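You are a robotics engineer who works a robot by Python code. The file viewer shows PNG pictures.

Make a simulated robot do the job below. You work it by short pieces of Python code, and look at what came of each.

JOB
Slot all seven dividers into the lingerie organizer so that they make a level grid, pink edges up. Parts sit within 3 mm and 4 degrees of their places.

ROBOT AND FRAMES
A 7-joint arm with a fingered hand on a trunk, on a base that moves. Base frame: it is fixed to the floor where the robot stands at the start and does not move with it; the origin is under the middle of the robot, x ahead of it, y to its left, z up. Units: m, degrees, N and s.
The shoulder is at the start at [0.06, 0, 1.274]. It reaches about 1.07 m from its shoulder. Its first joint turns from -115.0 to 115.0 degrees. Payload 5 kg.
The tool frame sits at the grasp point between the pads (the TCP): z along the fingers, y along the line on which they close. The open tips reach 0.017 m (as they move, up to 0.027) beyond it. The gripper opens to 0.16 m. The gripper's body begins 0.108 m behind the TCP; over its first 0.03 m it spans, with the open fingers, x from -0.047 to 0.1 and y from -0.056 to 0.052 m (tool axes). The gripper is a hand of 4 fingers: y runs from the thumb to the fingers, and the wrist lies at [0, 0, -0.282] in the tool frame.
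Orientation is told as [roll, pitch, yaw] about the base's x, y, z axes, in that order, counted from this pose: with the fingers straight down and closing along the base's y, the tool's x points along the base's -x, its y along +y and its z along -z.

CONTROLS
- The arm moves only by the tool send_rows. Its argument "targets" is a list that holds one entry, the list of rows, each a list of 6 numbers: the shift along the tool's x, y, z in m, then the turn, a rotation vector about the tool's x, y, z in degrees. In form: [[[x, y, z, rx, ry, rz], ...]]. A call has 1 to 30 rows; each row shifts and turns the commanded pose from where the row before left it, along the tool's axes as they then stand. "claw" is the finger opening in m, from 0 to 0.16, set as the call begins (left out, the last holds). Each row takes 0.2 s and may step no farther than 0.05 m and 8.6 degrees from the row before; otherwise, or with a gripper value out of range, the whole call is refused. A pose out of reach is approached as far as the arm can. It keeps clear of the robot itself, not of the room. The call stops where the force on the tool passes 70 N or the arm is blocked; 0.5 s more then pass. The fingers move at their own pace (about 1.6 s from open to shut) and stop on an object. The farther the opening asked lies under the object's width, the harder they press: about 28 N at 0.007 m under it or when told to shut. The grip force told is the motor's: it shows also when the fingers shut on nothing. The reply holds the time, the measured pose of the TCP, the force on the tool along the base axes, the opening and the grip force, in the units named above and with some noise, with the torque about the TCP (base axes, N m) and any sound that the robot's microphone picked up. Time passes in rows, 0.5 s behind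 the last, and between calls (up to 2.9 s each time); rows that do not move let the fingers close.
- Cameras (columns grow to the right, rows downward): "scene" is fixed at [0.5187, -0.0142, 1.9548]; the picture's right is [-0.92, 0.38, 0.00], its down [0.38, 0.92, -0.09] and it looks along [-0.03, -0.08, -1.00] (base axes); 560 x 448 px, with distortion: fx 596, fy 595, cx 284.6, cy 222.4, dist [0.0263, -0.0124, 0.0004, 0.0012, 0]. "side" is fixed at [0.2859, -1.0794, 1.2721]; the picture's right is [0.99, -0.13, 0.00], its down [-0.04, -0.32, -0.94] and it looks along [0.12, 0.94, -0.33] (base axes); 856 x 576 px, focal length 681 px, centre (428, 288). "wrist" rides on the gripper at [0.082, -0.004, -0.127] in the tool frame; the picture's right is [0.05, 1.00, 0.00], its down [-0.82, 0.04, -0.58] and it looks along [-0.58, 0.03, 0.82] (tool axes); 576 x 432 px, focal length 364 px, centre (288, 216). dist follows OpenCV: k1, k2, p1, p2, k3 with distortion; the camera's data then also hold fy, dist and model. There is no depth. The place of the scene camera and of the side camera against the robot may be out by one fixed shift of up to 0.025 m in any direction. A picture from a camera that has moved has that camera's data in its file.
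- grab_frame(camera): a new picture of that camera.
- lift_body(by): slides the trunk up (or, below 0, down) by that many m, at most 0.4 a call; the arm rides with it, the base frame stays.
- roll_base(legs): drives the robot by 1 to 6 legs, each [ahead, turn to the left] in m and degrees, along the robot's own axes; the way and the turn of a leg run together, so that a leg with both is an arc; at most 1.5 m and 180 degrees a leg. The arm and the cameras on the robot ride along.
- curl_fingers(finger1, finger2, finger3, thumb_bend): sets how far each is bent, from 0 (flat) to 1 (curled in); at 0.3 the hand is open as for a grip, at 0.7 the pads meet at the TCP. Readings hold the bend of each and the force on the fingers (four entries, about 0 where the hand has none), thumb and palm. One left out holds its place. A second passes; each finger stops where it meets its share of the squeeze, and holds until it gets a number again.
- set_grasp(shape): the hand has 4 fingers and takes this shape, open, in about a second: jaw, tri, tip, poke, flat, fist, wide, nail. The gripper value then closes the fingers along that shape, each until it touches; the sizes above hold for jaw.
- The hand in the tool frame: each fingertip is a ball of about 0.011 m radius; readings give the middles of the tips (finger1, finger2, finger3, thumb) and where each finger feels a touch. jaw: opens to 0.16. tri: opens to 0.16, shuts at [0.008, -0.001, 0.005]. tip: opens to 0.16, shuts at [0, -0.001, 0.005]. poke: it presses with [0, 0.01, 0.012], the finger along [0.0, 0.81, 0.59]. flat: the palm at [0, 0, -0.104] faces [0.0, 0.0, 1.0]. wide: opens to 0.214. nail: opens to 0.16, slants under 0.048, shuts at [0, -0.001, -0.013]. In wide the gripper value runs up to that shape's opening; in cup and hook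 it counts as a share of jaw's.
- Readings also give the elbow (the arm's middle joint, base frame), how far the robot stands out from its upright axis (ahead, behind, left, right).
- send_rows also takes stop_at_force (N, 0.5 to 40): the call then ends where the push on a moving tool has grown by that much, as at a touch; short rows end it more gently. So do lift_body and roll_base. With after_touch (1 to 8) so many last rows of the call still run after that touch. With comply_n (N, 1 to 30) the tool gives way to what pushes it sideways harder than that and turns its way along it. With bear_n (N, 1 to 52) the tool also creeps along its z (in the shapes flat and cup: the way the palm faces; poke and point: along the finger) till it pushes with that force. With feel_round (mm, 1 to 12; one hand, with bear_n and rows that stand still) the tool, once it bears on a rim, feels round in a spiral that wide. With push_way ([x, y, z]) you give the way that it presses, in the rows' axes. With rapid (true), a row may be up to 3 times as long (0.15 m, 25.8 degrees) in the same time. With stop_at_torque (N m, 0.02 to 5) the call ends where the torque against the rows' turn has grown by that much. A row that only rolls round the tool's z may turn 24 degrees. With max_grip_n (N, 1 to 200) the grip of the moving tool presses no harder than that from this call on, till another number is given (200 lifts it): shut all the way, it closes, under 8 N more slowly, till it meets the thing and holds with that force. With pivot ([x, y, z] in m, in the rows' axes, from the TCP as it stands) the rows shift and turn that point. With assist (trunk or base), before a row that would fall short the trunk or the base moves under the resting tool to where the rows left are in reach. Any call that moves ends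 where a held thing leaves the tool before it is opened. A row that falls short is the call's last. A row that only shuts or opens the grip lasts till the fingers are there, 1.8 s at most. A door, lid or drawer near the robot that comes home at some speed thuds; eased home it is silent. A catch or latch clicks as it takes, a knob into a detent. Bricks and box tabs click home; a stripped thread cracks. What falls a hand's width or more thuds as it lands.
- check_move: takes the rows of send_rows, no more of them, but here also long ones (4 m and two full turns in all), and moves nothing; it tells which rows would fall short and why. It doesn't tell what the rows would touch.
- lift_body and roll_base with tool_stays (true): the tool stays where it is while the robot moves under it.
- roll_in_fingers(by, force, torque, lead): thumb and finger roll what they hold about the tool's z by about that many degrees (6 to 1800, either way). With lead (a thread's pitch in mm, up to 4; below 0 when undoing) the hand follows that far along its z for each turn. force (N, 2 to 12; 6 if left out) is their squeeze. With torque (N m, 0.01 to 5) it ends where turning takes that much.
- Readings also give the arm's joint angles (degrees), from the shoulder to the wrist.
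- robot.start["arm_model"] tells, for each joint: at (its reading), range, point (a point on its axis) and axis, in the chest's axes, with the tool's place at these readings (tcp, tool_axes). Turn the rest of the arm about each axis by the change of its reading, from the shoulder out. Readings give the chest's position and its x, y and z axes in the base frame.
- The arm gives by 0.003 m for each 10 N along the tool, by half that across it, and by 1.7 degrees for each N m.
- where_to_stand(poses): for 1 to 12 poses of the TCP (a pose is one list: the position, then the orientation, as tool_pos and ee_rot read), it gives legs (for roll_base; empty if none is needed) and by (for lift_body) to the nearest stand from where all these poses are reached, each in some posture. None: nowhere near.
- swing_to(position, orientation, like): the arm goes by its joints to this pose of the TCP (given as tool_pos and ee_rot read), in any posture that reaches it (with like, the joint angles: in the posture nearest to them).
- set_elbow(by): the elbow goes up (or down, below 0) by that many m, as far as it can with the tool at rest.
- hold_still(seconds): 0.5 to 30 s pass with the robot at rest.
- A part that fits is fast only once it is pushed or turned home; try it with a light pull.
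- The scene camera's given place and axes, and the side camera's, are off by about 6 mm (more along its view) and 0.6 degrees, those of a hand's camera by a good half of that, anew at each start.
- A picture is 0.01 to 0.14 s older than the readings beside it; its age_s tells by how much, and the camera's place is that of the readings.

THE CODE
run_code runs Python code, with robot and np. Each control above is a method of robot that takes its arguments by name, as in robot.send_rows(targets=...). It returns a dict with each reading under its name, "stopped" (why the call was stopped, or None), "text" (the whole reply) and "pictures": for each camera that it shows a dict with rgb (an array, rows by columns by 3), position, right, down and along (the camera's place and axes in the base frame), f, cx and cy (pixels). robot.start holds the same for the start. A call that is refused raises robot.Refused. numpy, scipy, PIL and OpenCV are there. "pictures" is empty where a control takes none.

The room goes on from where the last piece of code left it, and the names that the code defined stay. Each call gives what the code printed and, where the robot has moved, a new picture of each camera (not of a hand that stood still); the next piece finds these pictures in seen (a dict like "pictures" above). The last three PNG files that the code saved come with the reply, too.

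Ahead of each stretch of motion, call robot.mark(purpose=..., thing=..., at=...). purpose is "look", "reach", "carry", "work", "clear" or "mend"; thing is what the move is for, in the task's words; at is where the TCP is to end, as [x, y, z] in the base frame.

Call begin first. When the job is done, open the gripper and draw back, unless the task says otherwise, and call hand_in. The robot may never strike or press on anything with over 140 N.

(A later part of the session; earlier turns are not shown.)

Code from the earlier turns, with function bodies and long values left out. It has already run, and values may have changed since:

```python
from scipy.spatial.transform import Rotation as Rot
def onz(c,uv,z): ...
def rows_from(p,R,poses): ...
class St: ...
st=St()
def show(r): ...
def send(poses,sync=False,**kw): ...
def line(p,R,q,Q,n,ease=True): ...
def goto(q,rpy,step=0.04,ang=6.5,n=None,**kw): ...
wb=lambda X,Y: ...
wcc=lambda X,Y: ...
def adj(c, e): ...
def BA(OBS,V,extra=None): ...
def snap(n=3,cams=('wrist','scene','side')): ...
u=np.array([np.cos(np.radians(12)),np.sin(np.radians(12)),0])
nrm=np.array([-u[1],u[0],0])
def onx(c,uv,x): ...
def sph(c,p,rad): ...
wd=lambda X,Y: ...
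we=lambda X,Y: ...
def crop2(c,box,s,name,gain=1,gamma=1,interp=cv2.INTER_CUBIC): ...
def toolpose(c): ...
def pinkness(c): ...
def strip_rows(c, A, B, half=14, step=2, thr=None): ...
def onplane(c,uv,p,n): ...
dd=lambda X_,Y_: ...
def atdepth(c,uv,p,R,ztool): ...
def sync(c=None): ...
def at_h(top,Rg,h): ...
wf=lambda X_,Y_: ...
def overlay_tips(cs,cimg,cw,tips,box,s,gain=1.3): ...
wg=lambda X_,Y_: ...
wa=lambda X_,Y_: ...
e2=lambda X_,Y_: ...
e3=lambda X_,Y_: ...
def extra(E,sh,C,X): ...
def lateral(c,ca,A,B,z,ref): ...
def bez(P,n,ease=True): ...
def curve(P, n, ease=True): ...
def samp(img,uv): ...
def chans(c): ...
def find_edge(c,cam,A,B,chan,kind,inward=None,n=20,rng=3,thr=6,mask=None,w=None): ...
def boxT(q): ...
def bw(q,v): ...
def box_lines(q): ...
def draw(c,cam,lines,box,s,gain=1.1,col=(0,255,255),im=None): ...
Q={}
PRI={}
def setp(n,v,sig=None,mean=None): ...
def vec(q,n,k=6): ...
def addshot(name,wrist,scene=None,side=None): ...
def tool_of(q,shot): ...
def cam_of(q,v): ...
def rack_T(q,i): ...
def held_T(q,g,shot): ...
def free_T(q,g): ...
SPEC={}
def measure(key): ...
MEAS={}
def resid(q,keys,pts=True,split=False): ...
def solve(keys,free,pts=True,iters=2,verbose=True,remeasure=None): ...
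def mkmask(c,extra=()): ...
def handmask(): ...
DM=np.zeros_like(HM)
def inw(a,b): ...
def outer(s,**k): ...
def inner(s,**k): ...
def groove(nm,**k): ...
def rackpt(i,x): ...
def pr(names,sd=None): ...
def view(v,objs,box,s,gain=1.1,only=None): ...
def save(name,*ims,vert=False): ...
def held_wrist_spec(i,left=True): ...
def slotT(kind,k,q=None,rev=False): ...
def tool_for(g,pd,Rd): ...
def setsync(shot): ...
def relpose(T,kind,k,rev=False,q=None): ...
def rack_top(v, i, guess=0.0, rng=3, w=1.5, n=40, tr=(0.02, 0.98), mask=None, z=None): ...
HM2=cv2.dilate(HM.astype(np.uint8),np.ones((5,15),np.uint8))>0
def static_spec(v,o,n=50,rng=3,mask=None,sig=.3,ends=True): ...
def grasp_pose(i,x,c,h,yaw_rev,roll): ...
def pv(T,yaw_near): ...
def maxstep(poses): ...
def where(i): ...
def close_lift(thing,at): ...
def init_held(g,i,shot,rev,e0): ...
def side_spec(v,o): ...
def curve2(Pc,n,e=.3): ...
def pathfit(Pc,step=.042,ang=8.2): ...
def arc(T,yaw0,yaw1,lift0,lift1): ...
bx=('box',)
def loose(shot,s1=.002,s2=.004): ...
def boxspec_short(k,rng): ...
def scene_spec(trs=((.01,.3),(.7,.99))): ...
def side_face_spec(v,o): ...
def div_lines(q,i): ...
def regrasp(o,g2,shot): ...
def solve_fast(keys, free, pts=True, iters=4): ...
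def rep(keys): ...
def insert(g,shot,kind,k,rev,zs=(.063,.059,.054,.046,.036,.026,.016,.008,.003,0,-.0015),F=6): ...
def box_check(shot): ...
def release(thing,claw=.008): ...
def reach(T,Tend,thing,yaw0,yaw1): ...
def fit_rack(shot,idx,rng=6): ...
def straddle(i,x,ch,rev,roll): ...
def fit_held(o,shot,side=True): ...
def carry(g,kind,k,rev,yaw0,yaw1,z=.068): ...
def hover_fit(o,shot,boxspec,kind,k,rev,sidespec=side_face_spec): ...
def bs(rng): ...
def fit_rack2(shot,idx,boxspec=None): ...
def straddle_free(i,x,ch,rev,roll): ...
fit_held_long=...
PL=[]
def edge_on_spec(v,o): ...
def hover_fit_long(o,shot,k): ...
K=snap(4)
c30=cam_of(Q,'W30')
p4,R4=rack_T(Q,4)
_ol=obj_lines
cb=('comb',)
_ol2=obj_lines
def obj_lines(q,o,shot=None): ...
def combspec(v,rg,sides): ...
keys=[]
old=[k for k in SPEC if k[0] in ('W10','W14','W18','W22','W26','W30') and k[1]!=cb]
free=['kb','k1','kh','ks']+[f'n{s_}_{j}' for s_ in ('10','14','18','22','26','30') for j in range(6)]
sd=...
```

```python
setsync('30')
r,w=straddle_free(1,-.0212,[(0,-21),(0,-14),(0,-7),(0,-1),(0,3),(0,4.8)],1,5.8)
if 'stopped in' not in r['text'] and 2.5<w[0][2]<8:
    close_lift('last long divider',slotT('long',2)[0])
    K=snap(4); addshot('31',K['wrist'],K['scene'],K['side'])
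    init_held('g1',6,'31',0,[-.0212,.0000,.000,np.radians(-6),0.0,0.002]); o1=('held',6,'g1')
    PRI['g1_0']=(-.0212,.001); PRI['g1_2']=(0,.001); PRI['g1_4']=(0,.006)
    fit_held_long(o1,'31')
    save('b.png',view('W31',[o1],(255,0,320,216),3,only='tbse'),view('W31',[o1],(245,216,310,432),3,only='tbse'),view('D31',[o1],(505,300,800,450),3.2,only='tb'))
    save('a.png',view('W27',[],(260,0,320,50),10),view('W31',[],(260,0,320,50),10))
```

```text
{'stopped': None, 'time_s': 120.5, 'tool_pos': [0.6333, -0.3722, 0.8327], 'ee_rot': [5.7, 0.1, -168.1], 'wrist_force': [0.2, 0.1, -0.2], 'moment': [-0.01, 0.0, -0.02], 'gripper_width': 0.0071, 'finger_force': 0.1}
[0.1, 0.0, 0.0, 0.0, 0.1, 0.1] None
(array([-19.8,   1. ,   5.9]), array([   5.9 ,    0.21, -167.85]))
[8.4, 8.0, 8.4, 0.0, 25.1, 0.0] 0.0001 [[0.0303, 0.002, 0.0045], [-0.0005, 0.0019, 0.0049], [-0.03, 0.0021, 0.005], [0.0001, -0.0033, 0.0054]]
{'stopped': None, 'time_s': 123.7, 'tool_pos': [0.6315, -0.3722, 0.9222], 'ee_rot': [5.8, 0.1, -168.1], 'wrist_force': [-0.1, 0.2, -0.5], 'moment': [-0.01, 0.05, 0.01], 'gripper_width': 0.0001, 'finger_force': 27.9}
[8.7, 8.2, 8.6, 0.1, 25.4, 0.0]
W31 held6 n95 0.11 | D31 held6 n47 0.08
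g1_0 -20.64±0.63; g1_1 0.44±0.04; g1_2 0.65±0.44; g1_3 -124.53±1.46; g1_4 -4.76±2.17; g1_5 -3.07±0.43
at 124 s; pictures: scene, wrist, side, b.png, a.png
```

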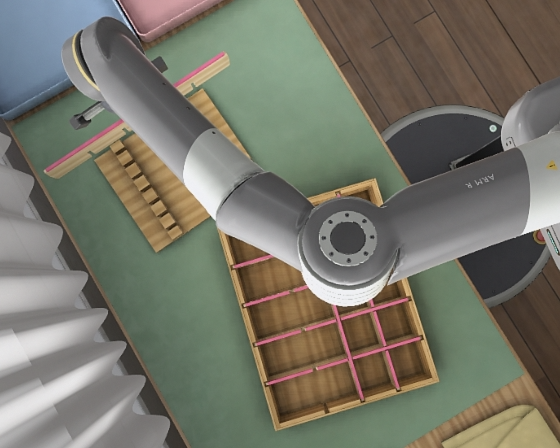

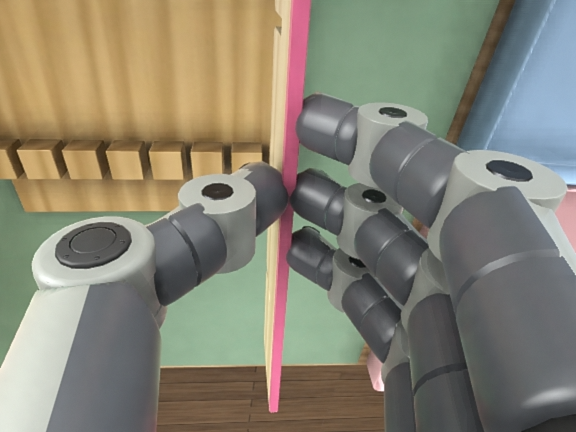

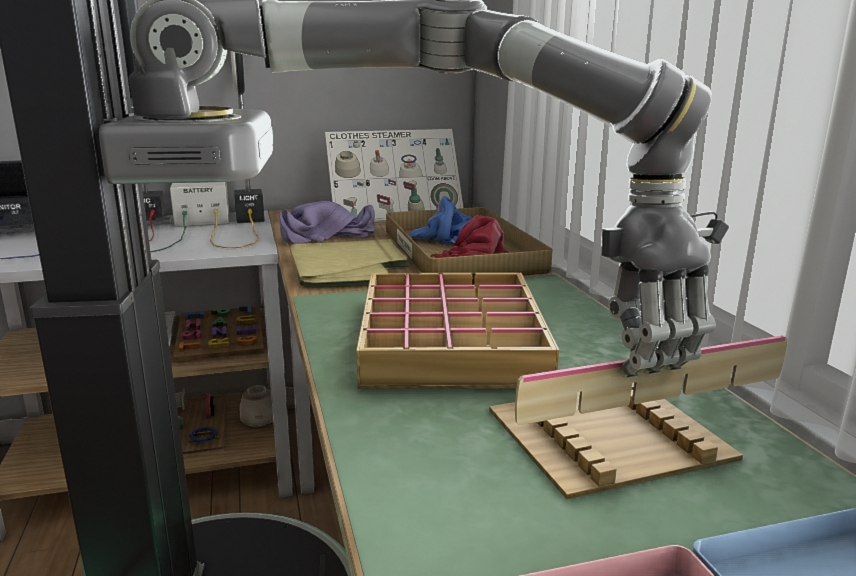

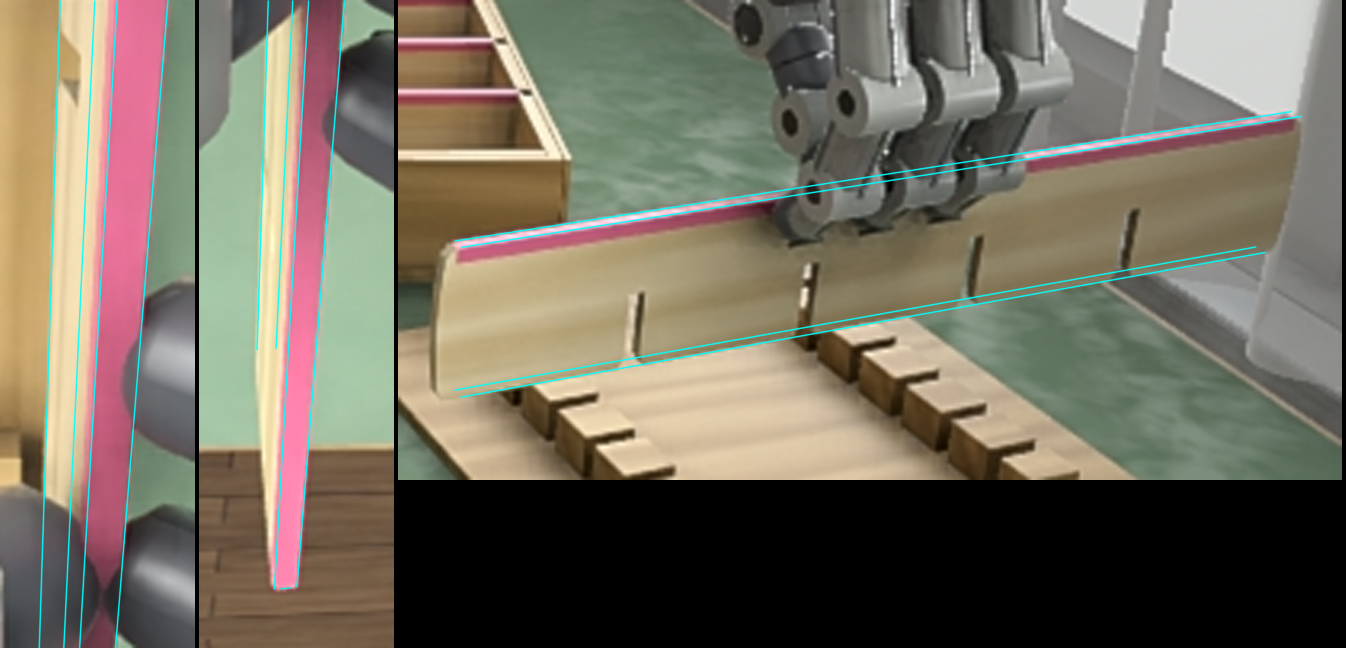

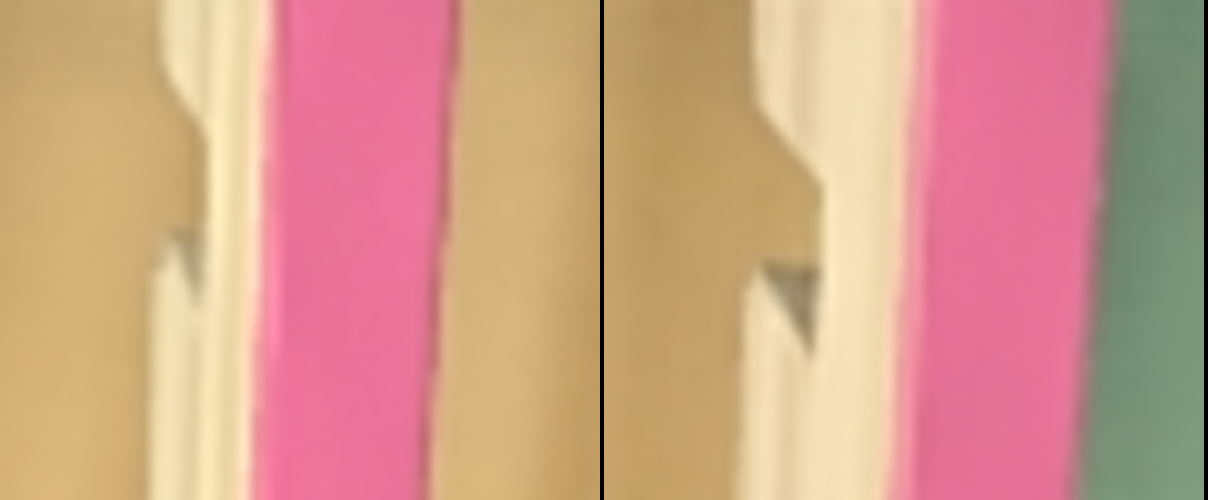

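```python
for v,g,uvs in (('W27','g6',[(280.7,14.0),(279.8,31.0)]),('W31','g1',[(281.7,18.6),(280.7,35.7)])):
    p_,R_=held_T(Q,g,v[1:]); print(g,[round((R_.T@(onplane(cam_of(Q,v),uv,p_+R_@[0,0,-.0295],R_[:,2])-p_))[0]*1e3,2) for uv in uvs])
carry('g1','long',2,True,192,264,z=.069)
K=snap(4); addshot('32',K['wrist'],K['scene'],K['side'])
o1b=hover_fit_long(o1,'32',2)
save('a.png',view('W32',[bx,o1b]+PL,(0,0,576,432),2.2,only='tse'))
save('b.png',view('D32',[bx,o1b],(460,230,510,355),8,only='tbe'),view('S32',[bx,o1b],(247,200,292,260),9,only='te'),view('S32',[bx,o1b],(297,372,342,432),9,only='te'))
```

```text
g6 [np.float64(-40.47), np.float64(-34.85)]
g1 [np.float64(-39.94), np.float64(-34.22)]
15 (np.float64(0.0404), np.float64(5.6))
{'stopped': None, 'time_s': 127.0, 'tool_pos': [0.5251, 0.0441, 0.8971], 'ee_rot': [6.9, -0.1, -96.2], 'wrist_force': [-0.5, -0.1, -0.4], 'moment': [-0.01, -0.02, 0.0], 'gripper_width': 0.0001, 'finger_force': 27.9}
[-59.7, 69.9, -62.3, 122.5, 76.4, 61.0, -70.7]
W32 box n48 0.08 | W32 held6 n86 0.28 | W32 free2 n5 0.03 | W32 free2 n39 0.04 | W32 free2 n52 0.10 | D32 held6 n22 0.11 | S32 held6 n58 0.34 | S32 free2 n78 0.34 | S32 free2 n38 0.35 | S32 free2 n32 0.25 | S32 free2 n35 0.14
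n32_0 1.82±0.14; n32_1 -0.54±0.19; n32_2 0.53±0.18; n32_3 1.19±1.08; n32_4 -1.30±1.25; n32_5 0.86±0.93; g1b_0 -19.94±0.55; g1b_1 0.82±0.05; g1b_2 -0.34±0.56; g1b_3 -126.81±1.67; g1b_4 -7.55±3.24; g1b_5 -5.17±0.50
offset (array([-0.66,  3.52, 67.09]), array([-0.2 , -0.44, -0.25]))
0 (array([-0.15,  0.2 ,  0.  ]), array([0.  , 0.  , 0.06]))
1 (array([-0.1 ,  0.36,  0.  ]), array([ 0.,  0., -0.]))
2 (array([-0.26,  0.51,  0.  ]), array([0.  , 0.  , 0.08]))
3 (array([-0.33,  0.31,  0.  ]), array([0.  , 0.  , 0.04]))
at 127 s; pictures: scene, wrist, side, a.png, b.png
```

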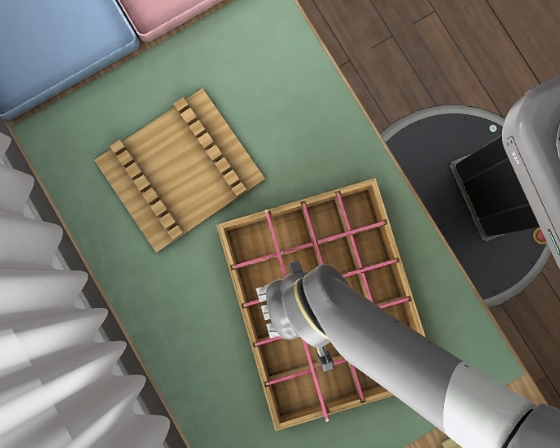

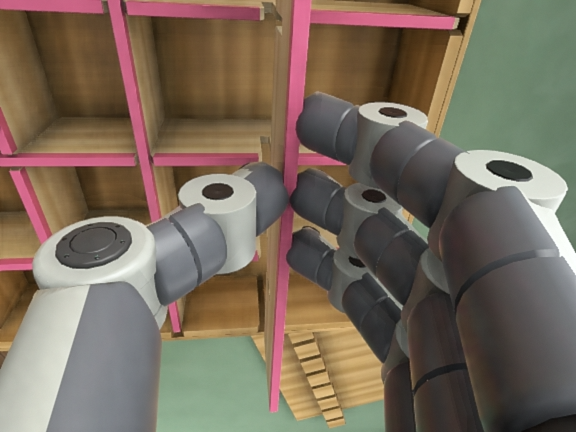

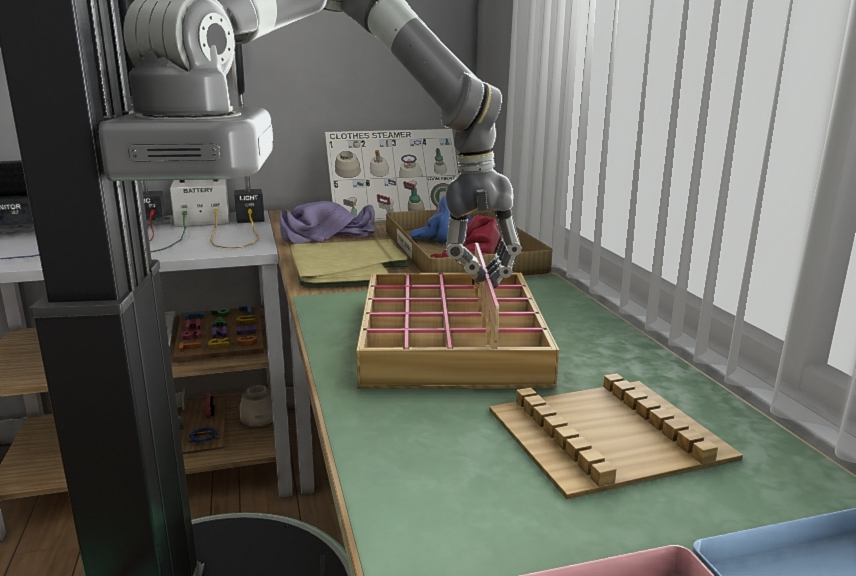

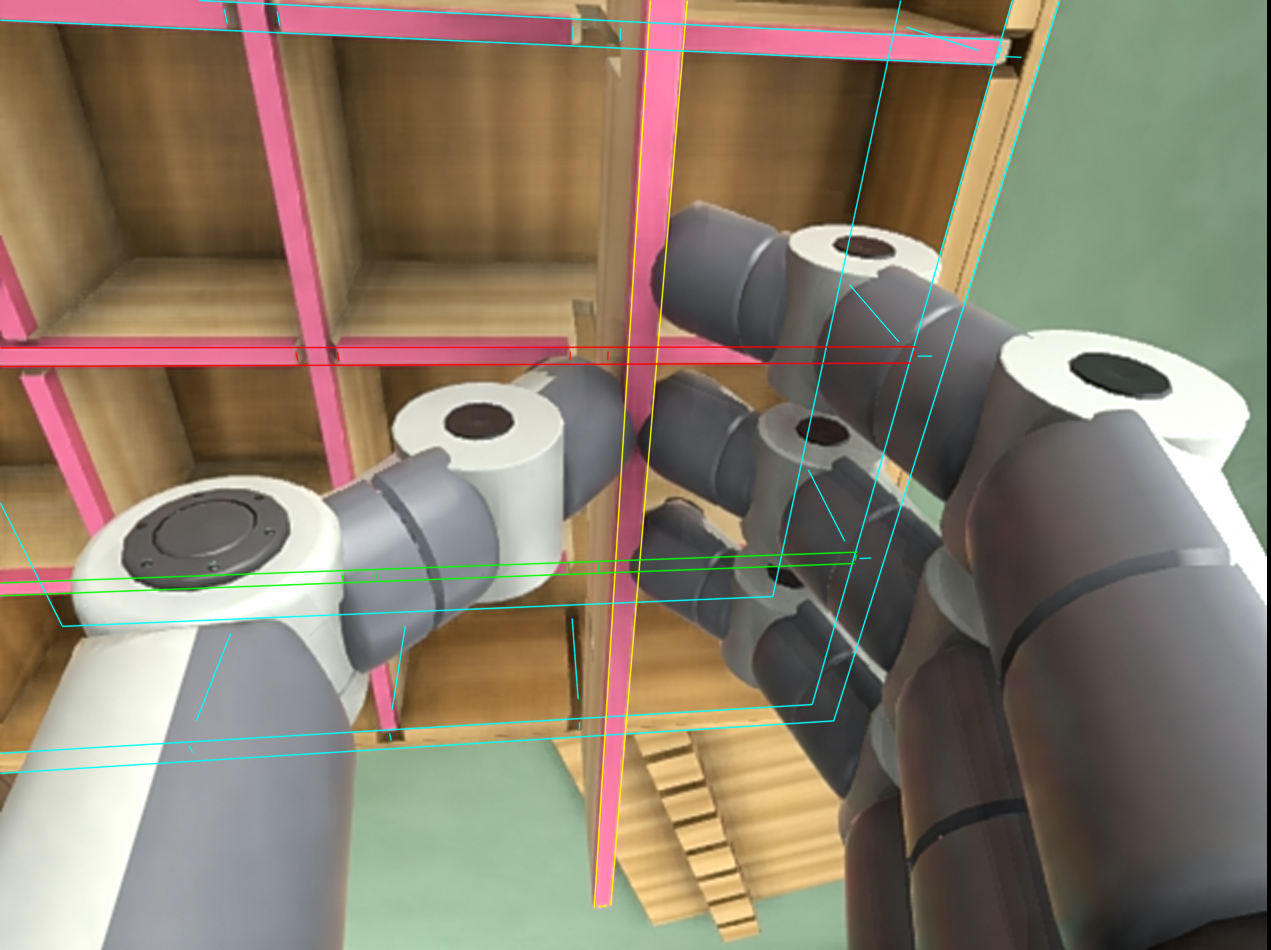

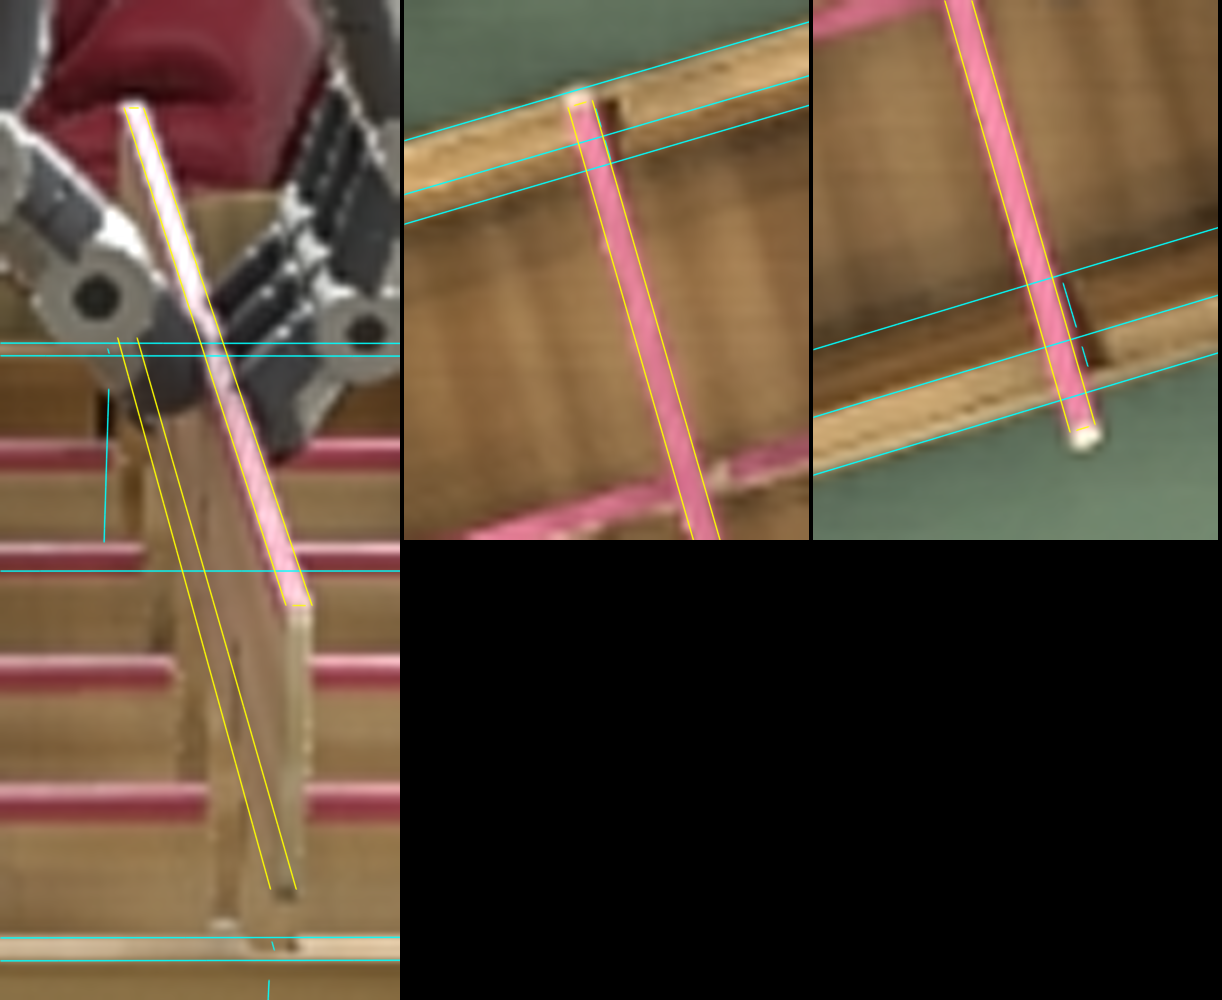

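```python
Q['g1b_0']=-.0204
r=insert('g1b','32','long',2,True,zs=(.0665,.065,.062,.058,.053,.046,.038,.031,.025,.019,.013,.008,.004,.001,-.002)); print(r['text'][-200:]); print(r.get('touch'))
K=snap(3); addshot('33',K['wrist'],K['scene'],K['side']); print(relpose(held_T(Q,'g1b','33'),'long',2,True))
save('b.png',view('D33',[],(350,250,570,370),6))
box_check('33')
```

```text
{'stopped': None, 'time_s': 130.7, 'tool_pos': [0.5202, 0.044, 0.8304], 'ee_rot': [7.2, 0.6, -95.7], 'wrist_force': [0.3, 0.6, 1.4], 'moment': [-0.01, 0.01, 0.03], 'gripper_width': 0.0001, 'finger_force': 28.1}
[8.7, 9.4, 9.2, 0.1, 27.2, 0.0]
t x, y, heading: [0.0003, 0.0001, -0.2]
stands out: [0.582, 0.302, 0.389, 0.345]
chest position: [-0.0002, 0.0006, 1.2758]
chest axes: [[1.0, 0.0, -0.0001], [0.0, 1.0, -0.0003], [0.0001, 0.0003, 1.0]]
[[0.0297, 0.0025, 0.005], [0.0003, 0.0035, 0.0051], [-0.03, 0.0023, 0.0051], [-0.0007, -0.0021, 0.0049]]
(array([ 0.09, -2.05, -0.36]), array([-0.  ,  0.32,  0.12]))
box shift mm 0.24 -0.06 deg 0.025 106
at 131 s; pictures: scene, wrist, side, b.png
```

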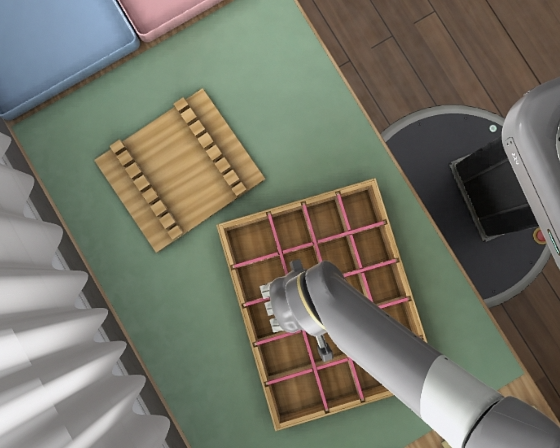

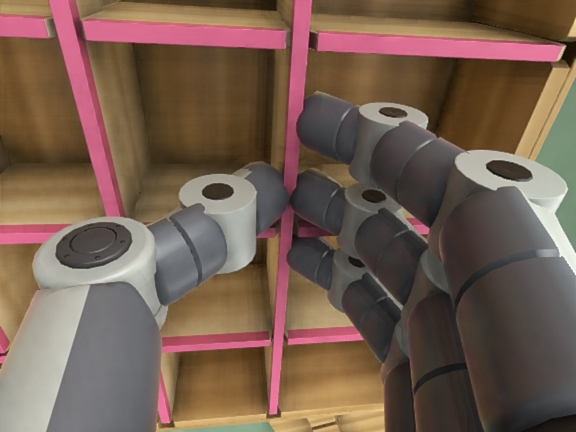

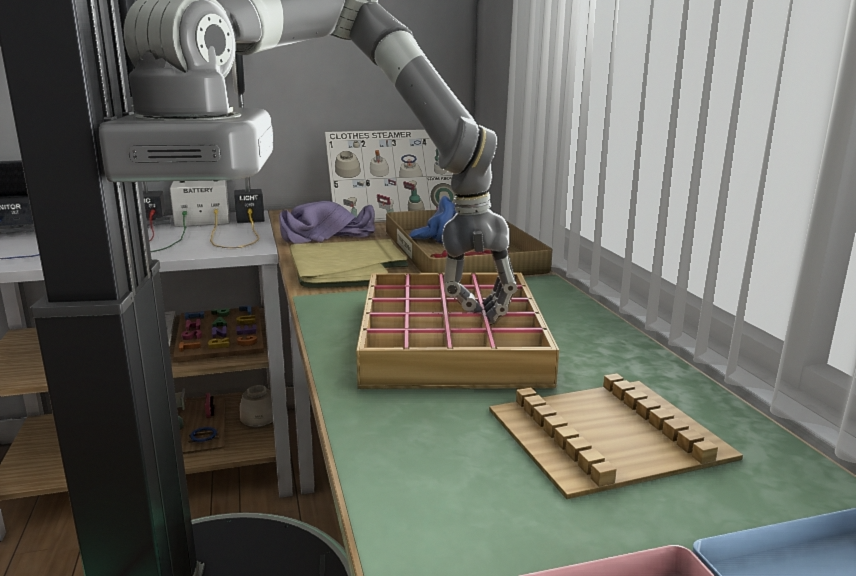

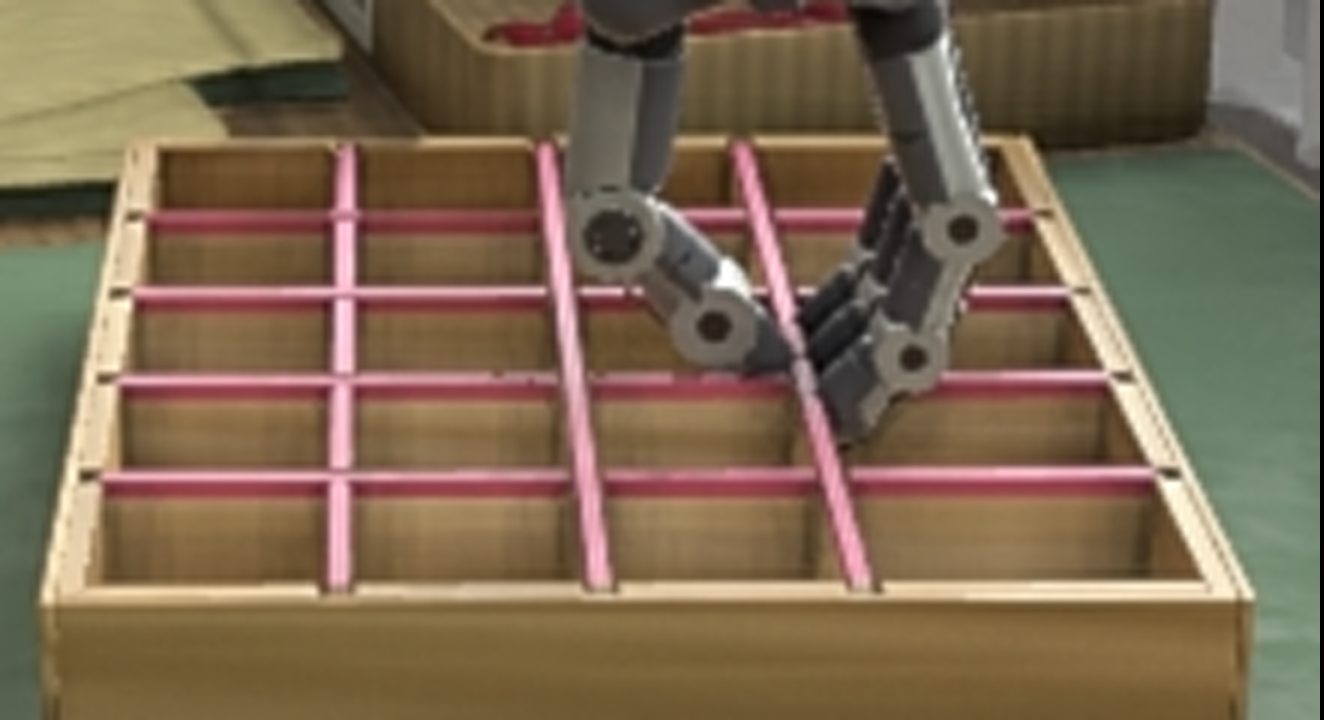

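```python
release('last long divider')
tg=np.array([0.50,0.21,1.02,0,0,264]); cur=pv((st.p,st.R),264)
robot.mark(purpose='clear',thing='lingerie organizer',at=[0.50,0.21,1.02])
poses=pathfit([cur,cur+[0,0.01,.12,-3,0,0],tg],step=.04)
ck=robot.check_move(targets=[rows_from(st.p,st.R,poses)]); assert 'every row' in ck['text'],ck['text']
r=send(poses,claw=0.16); show(r)
K=snap(6); addshot('34',K['wrist'],K['scene'],K['side'])
box_check('34')
save('a.png',view('D34',[],(350,255,570,395),6))
save('b.png',view('W34',[],(0,0,576,432),2.2))
```

```text
{'stopped': None, 'time_s': 132.8, 'tool_pos': [0.5197, 0.0434, 0.859], 'ee_rot': [7.2, 0.7, -95.7], 'wrist_force': [-0.2, 0.8, 0.2], 'moment': [0.0, 0.04, 0.04], 'gripper_width': 0.0066, 'finger_force': 0.1}
{'stopped': None, 'time_s': 135.3, 'tool_pos': [0.4996, 0.21, 1.017], 'ee_rot': [-0.2, -0.2, -96.0], 'wrist_force': [0.7, 0.1, -0.5], 'moment': [0.0, 0.03, 0.0], 'gripper_width': 0.1591, 'finger_force': 0.1}
box shift mm 0.28 -0.1 deg 0.029 97
at 135 s; pictures: scene, wrist, side, a.png, b.png
```

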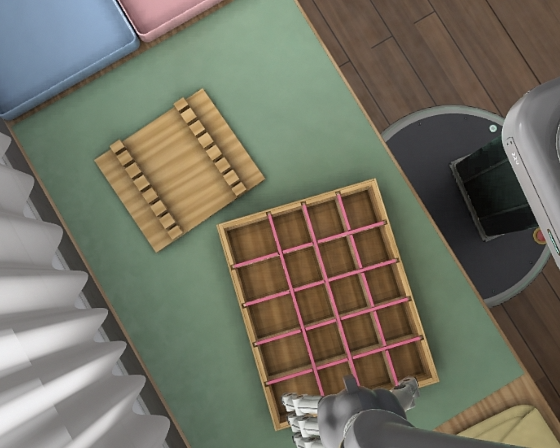

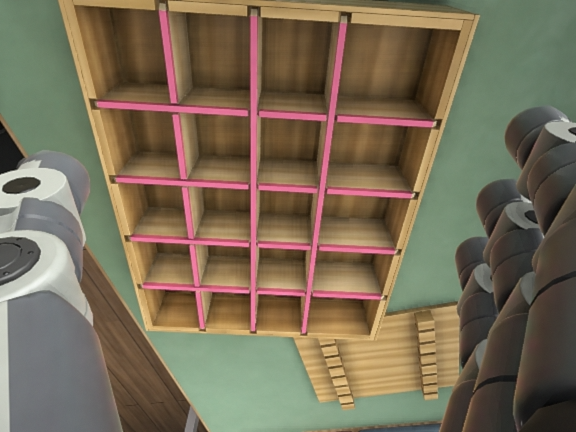

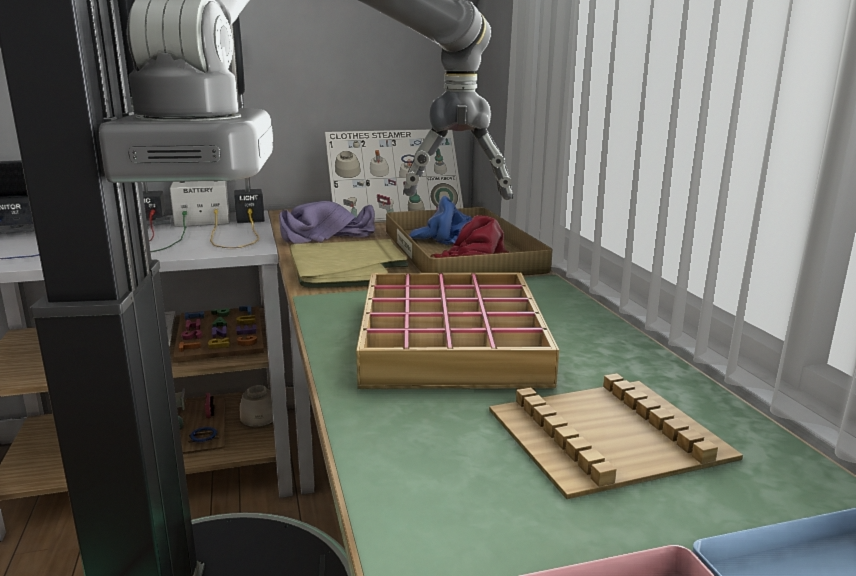

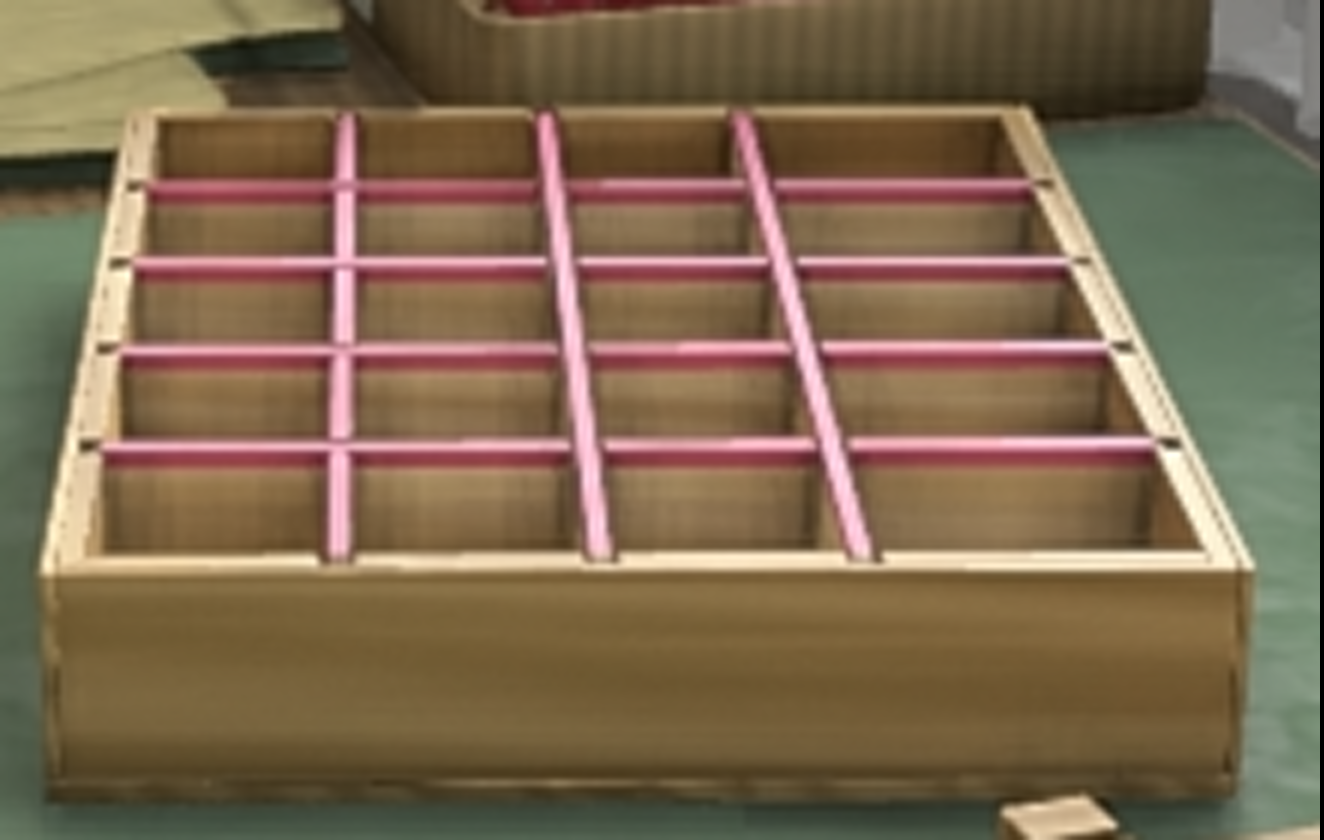

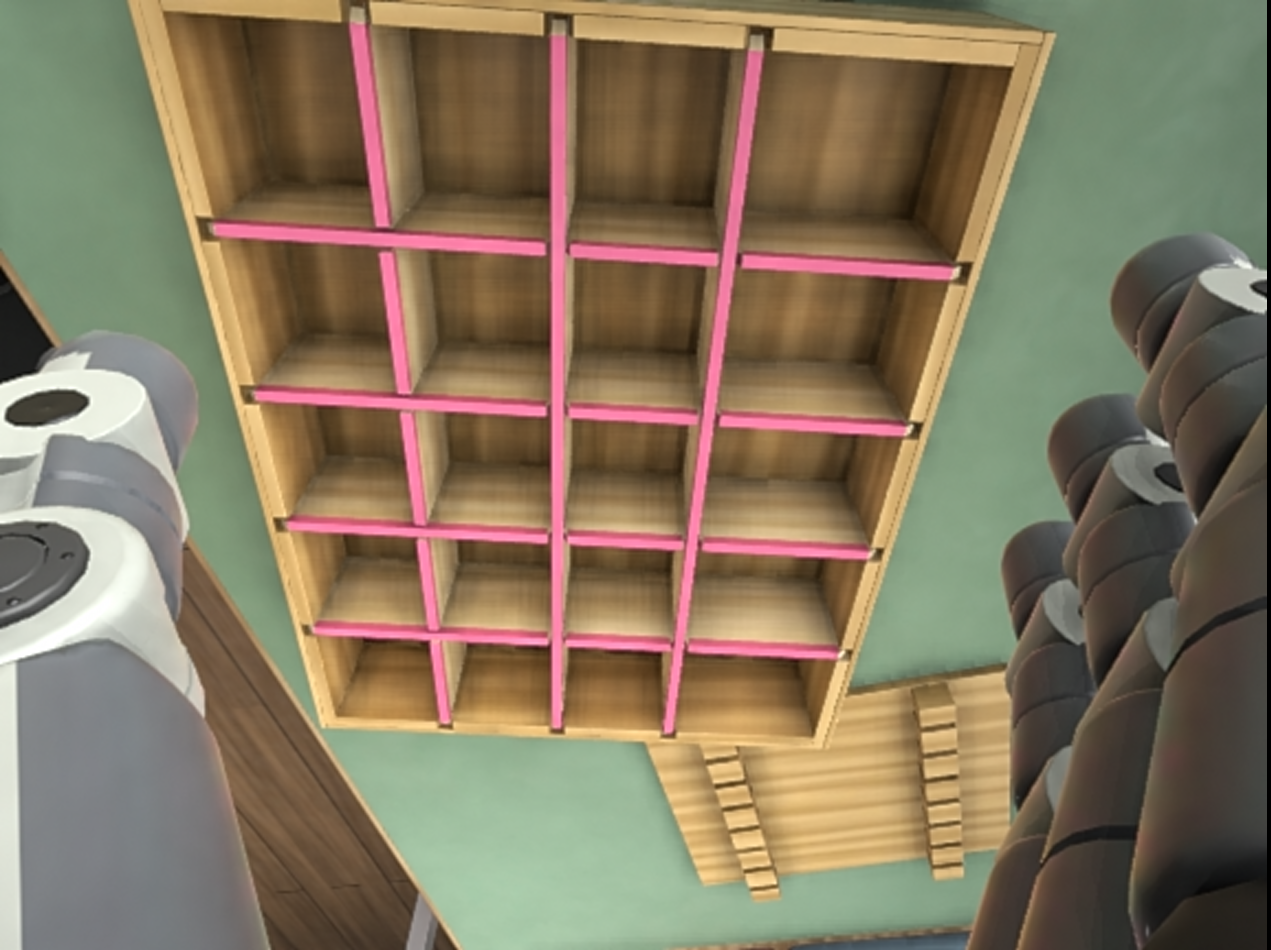

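```python
ALL=[]
for kind,k,mi in [('short',0,2),('short',1,2),('short',2,2),('short',3,2),('long',0,3),('long',1,6),('long',2,6)]:
    p_,R_=slotT(kind,k); e=np.r_[p_,Rot.from_matrix(R_).as_euler('xyz')]; g=f'z{kind}{k}'
    for j in range(6): setp(f'{g}_{j}',e[j],[.004,.004,.005,.01,.03,.03][j])
    ALL.append((('free',mi,g),kind,k))
loose('34',.002,.004); fn=[f'n34_{j}' for j in range(6)]; kb_=('W34',bx)
for rg in (5,3,2):
    SPEC[kb_]=[outer('x-',n=50,rng=rg),outer('x+',n=50,rng=rg,tr=(.2,1)),outer('y-',n=40,rng=rg,tr=(0,.6)),inner('y+',n=50,rng=rg)]
    MEAS[kb_]=measure(kb_); solve_fast([kb_],fn,pts=False,iters=5)
rep([kb_])
for o,kind,k in ALL:
    keys=[(v,o) for v in('W34','S34','D34')]; free=[f'{o[2]}_{j}' for j in (0,1,2,4,5)]
    for it in range(2):
        for key in keys: SPEC[key]=static_spec(key[0],o,n=40,rng=2.5,sig=.3 if key[0]=='W34' else .5); MEAS[key]=measure(key)
        sd=solve_fast(keys,free,pts=False,iters=4)
    print(kind,k,'mm',*relpose(free_T(Q,o[2]),kind,k),'deg; z sd',round(sd[o[2]+'_2']*1e3,2))
```

```text
W34 box n186 0.05
short 0 mm [ 0.43 -0.45  0.44] [ 0.   -0.11 -0.04] deg; z sd 0.16
short 1 mm [-0.09 -0.36  0.48] [ 0.   -0.13 -0.03] deg; z sd 0.18
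short 2 mm [-0.27 -0.48  0.56] [ 0.   -0.04 -0.09] deg; z sd 0.2
short 3 mm [-0.16 -0.59  0.9 ] [ 0.   -0.13 -0.06] deg; z sd 0.23
long 0 mm [-0.4   0.31  0.61] [ 0.   -0.08  0.03] deg; z sd 0.37
long 1 mm [-0.06  0.07  1.29] [ 0.   -0.26 -0.01] deg; z sd 0.48
long 2 mm [-0.8   0.45  0.93] [ 0.   -0.22  0.03] deg; z sd 0.46
at 135 s; pictures: none, as the robot has not moved
```

Request:
hand_in()

```text
Handed in.
```

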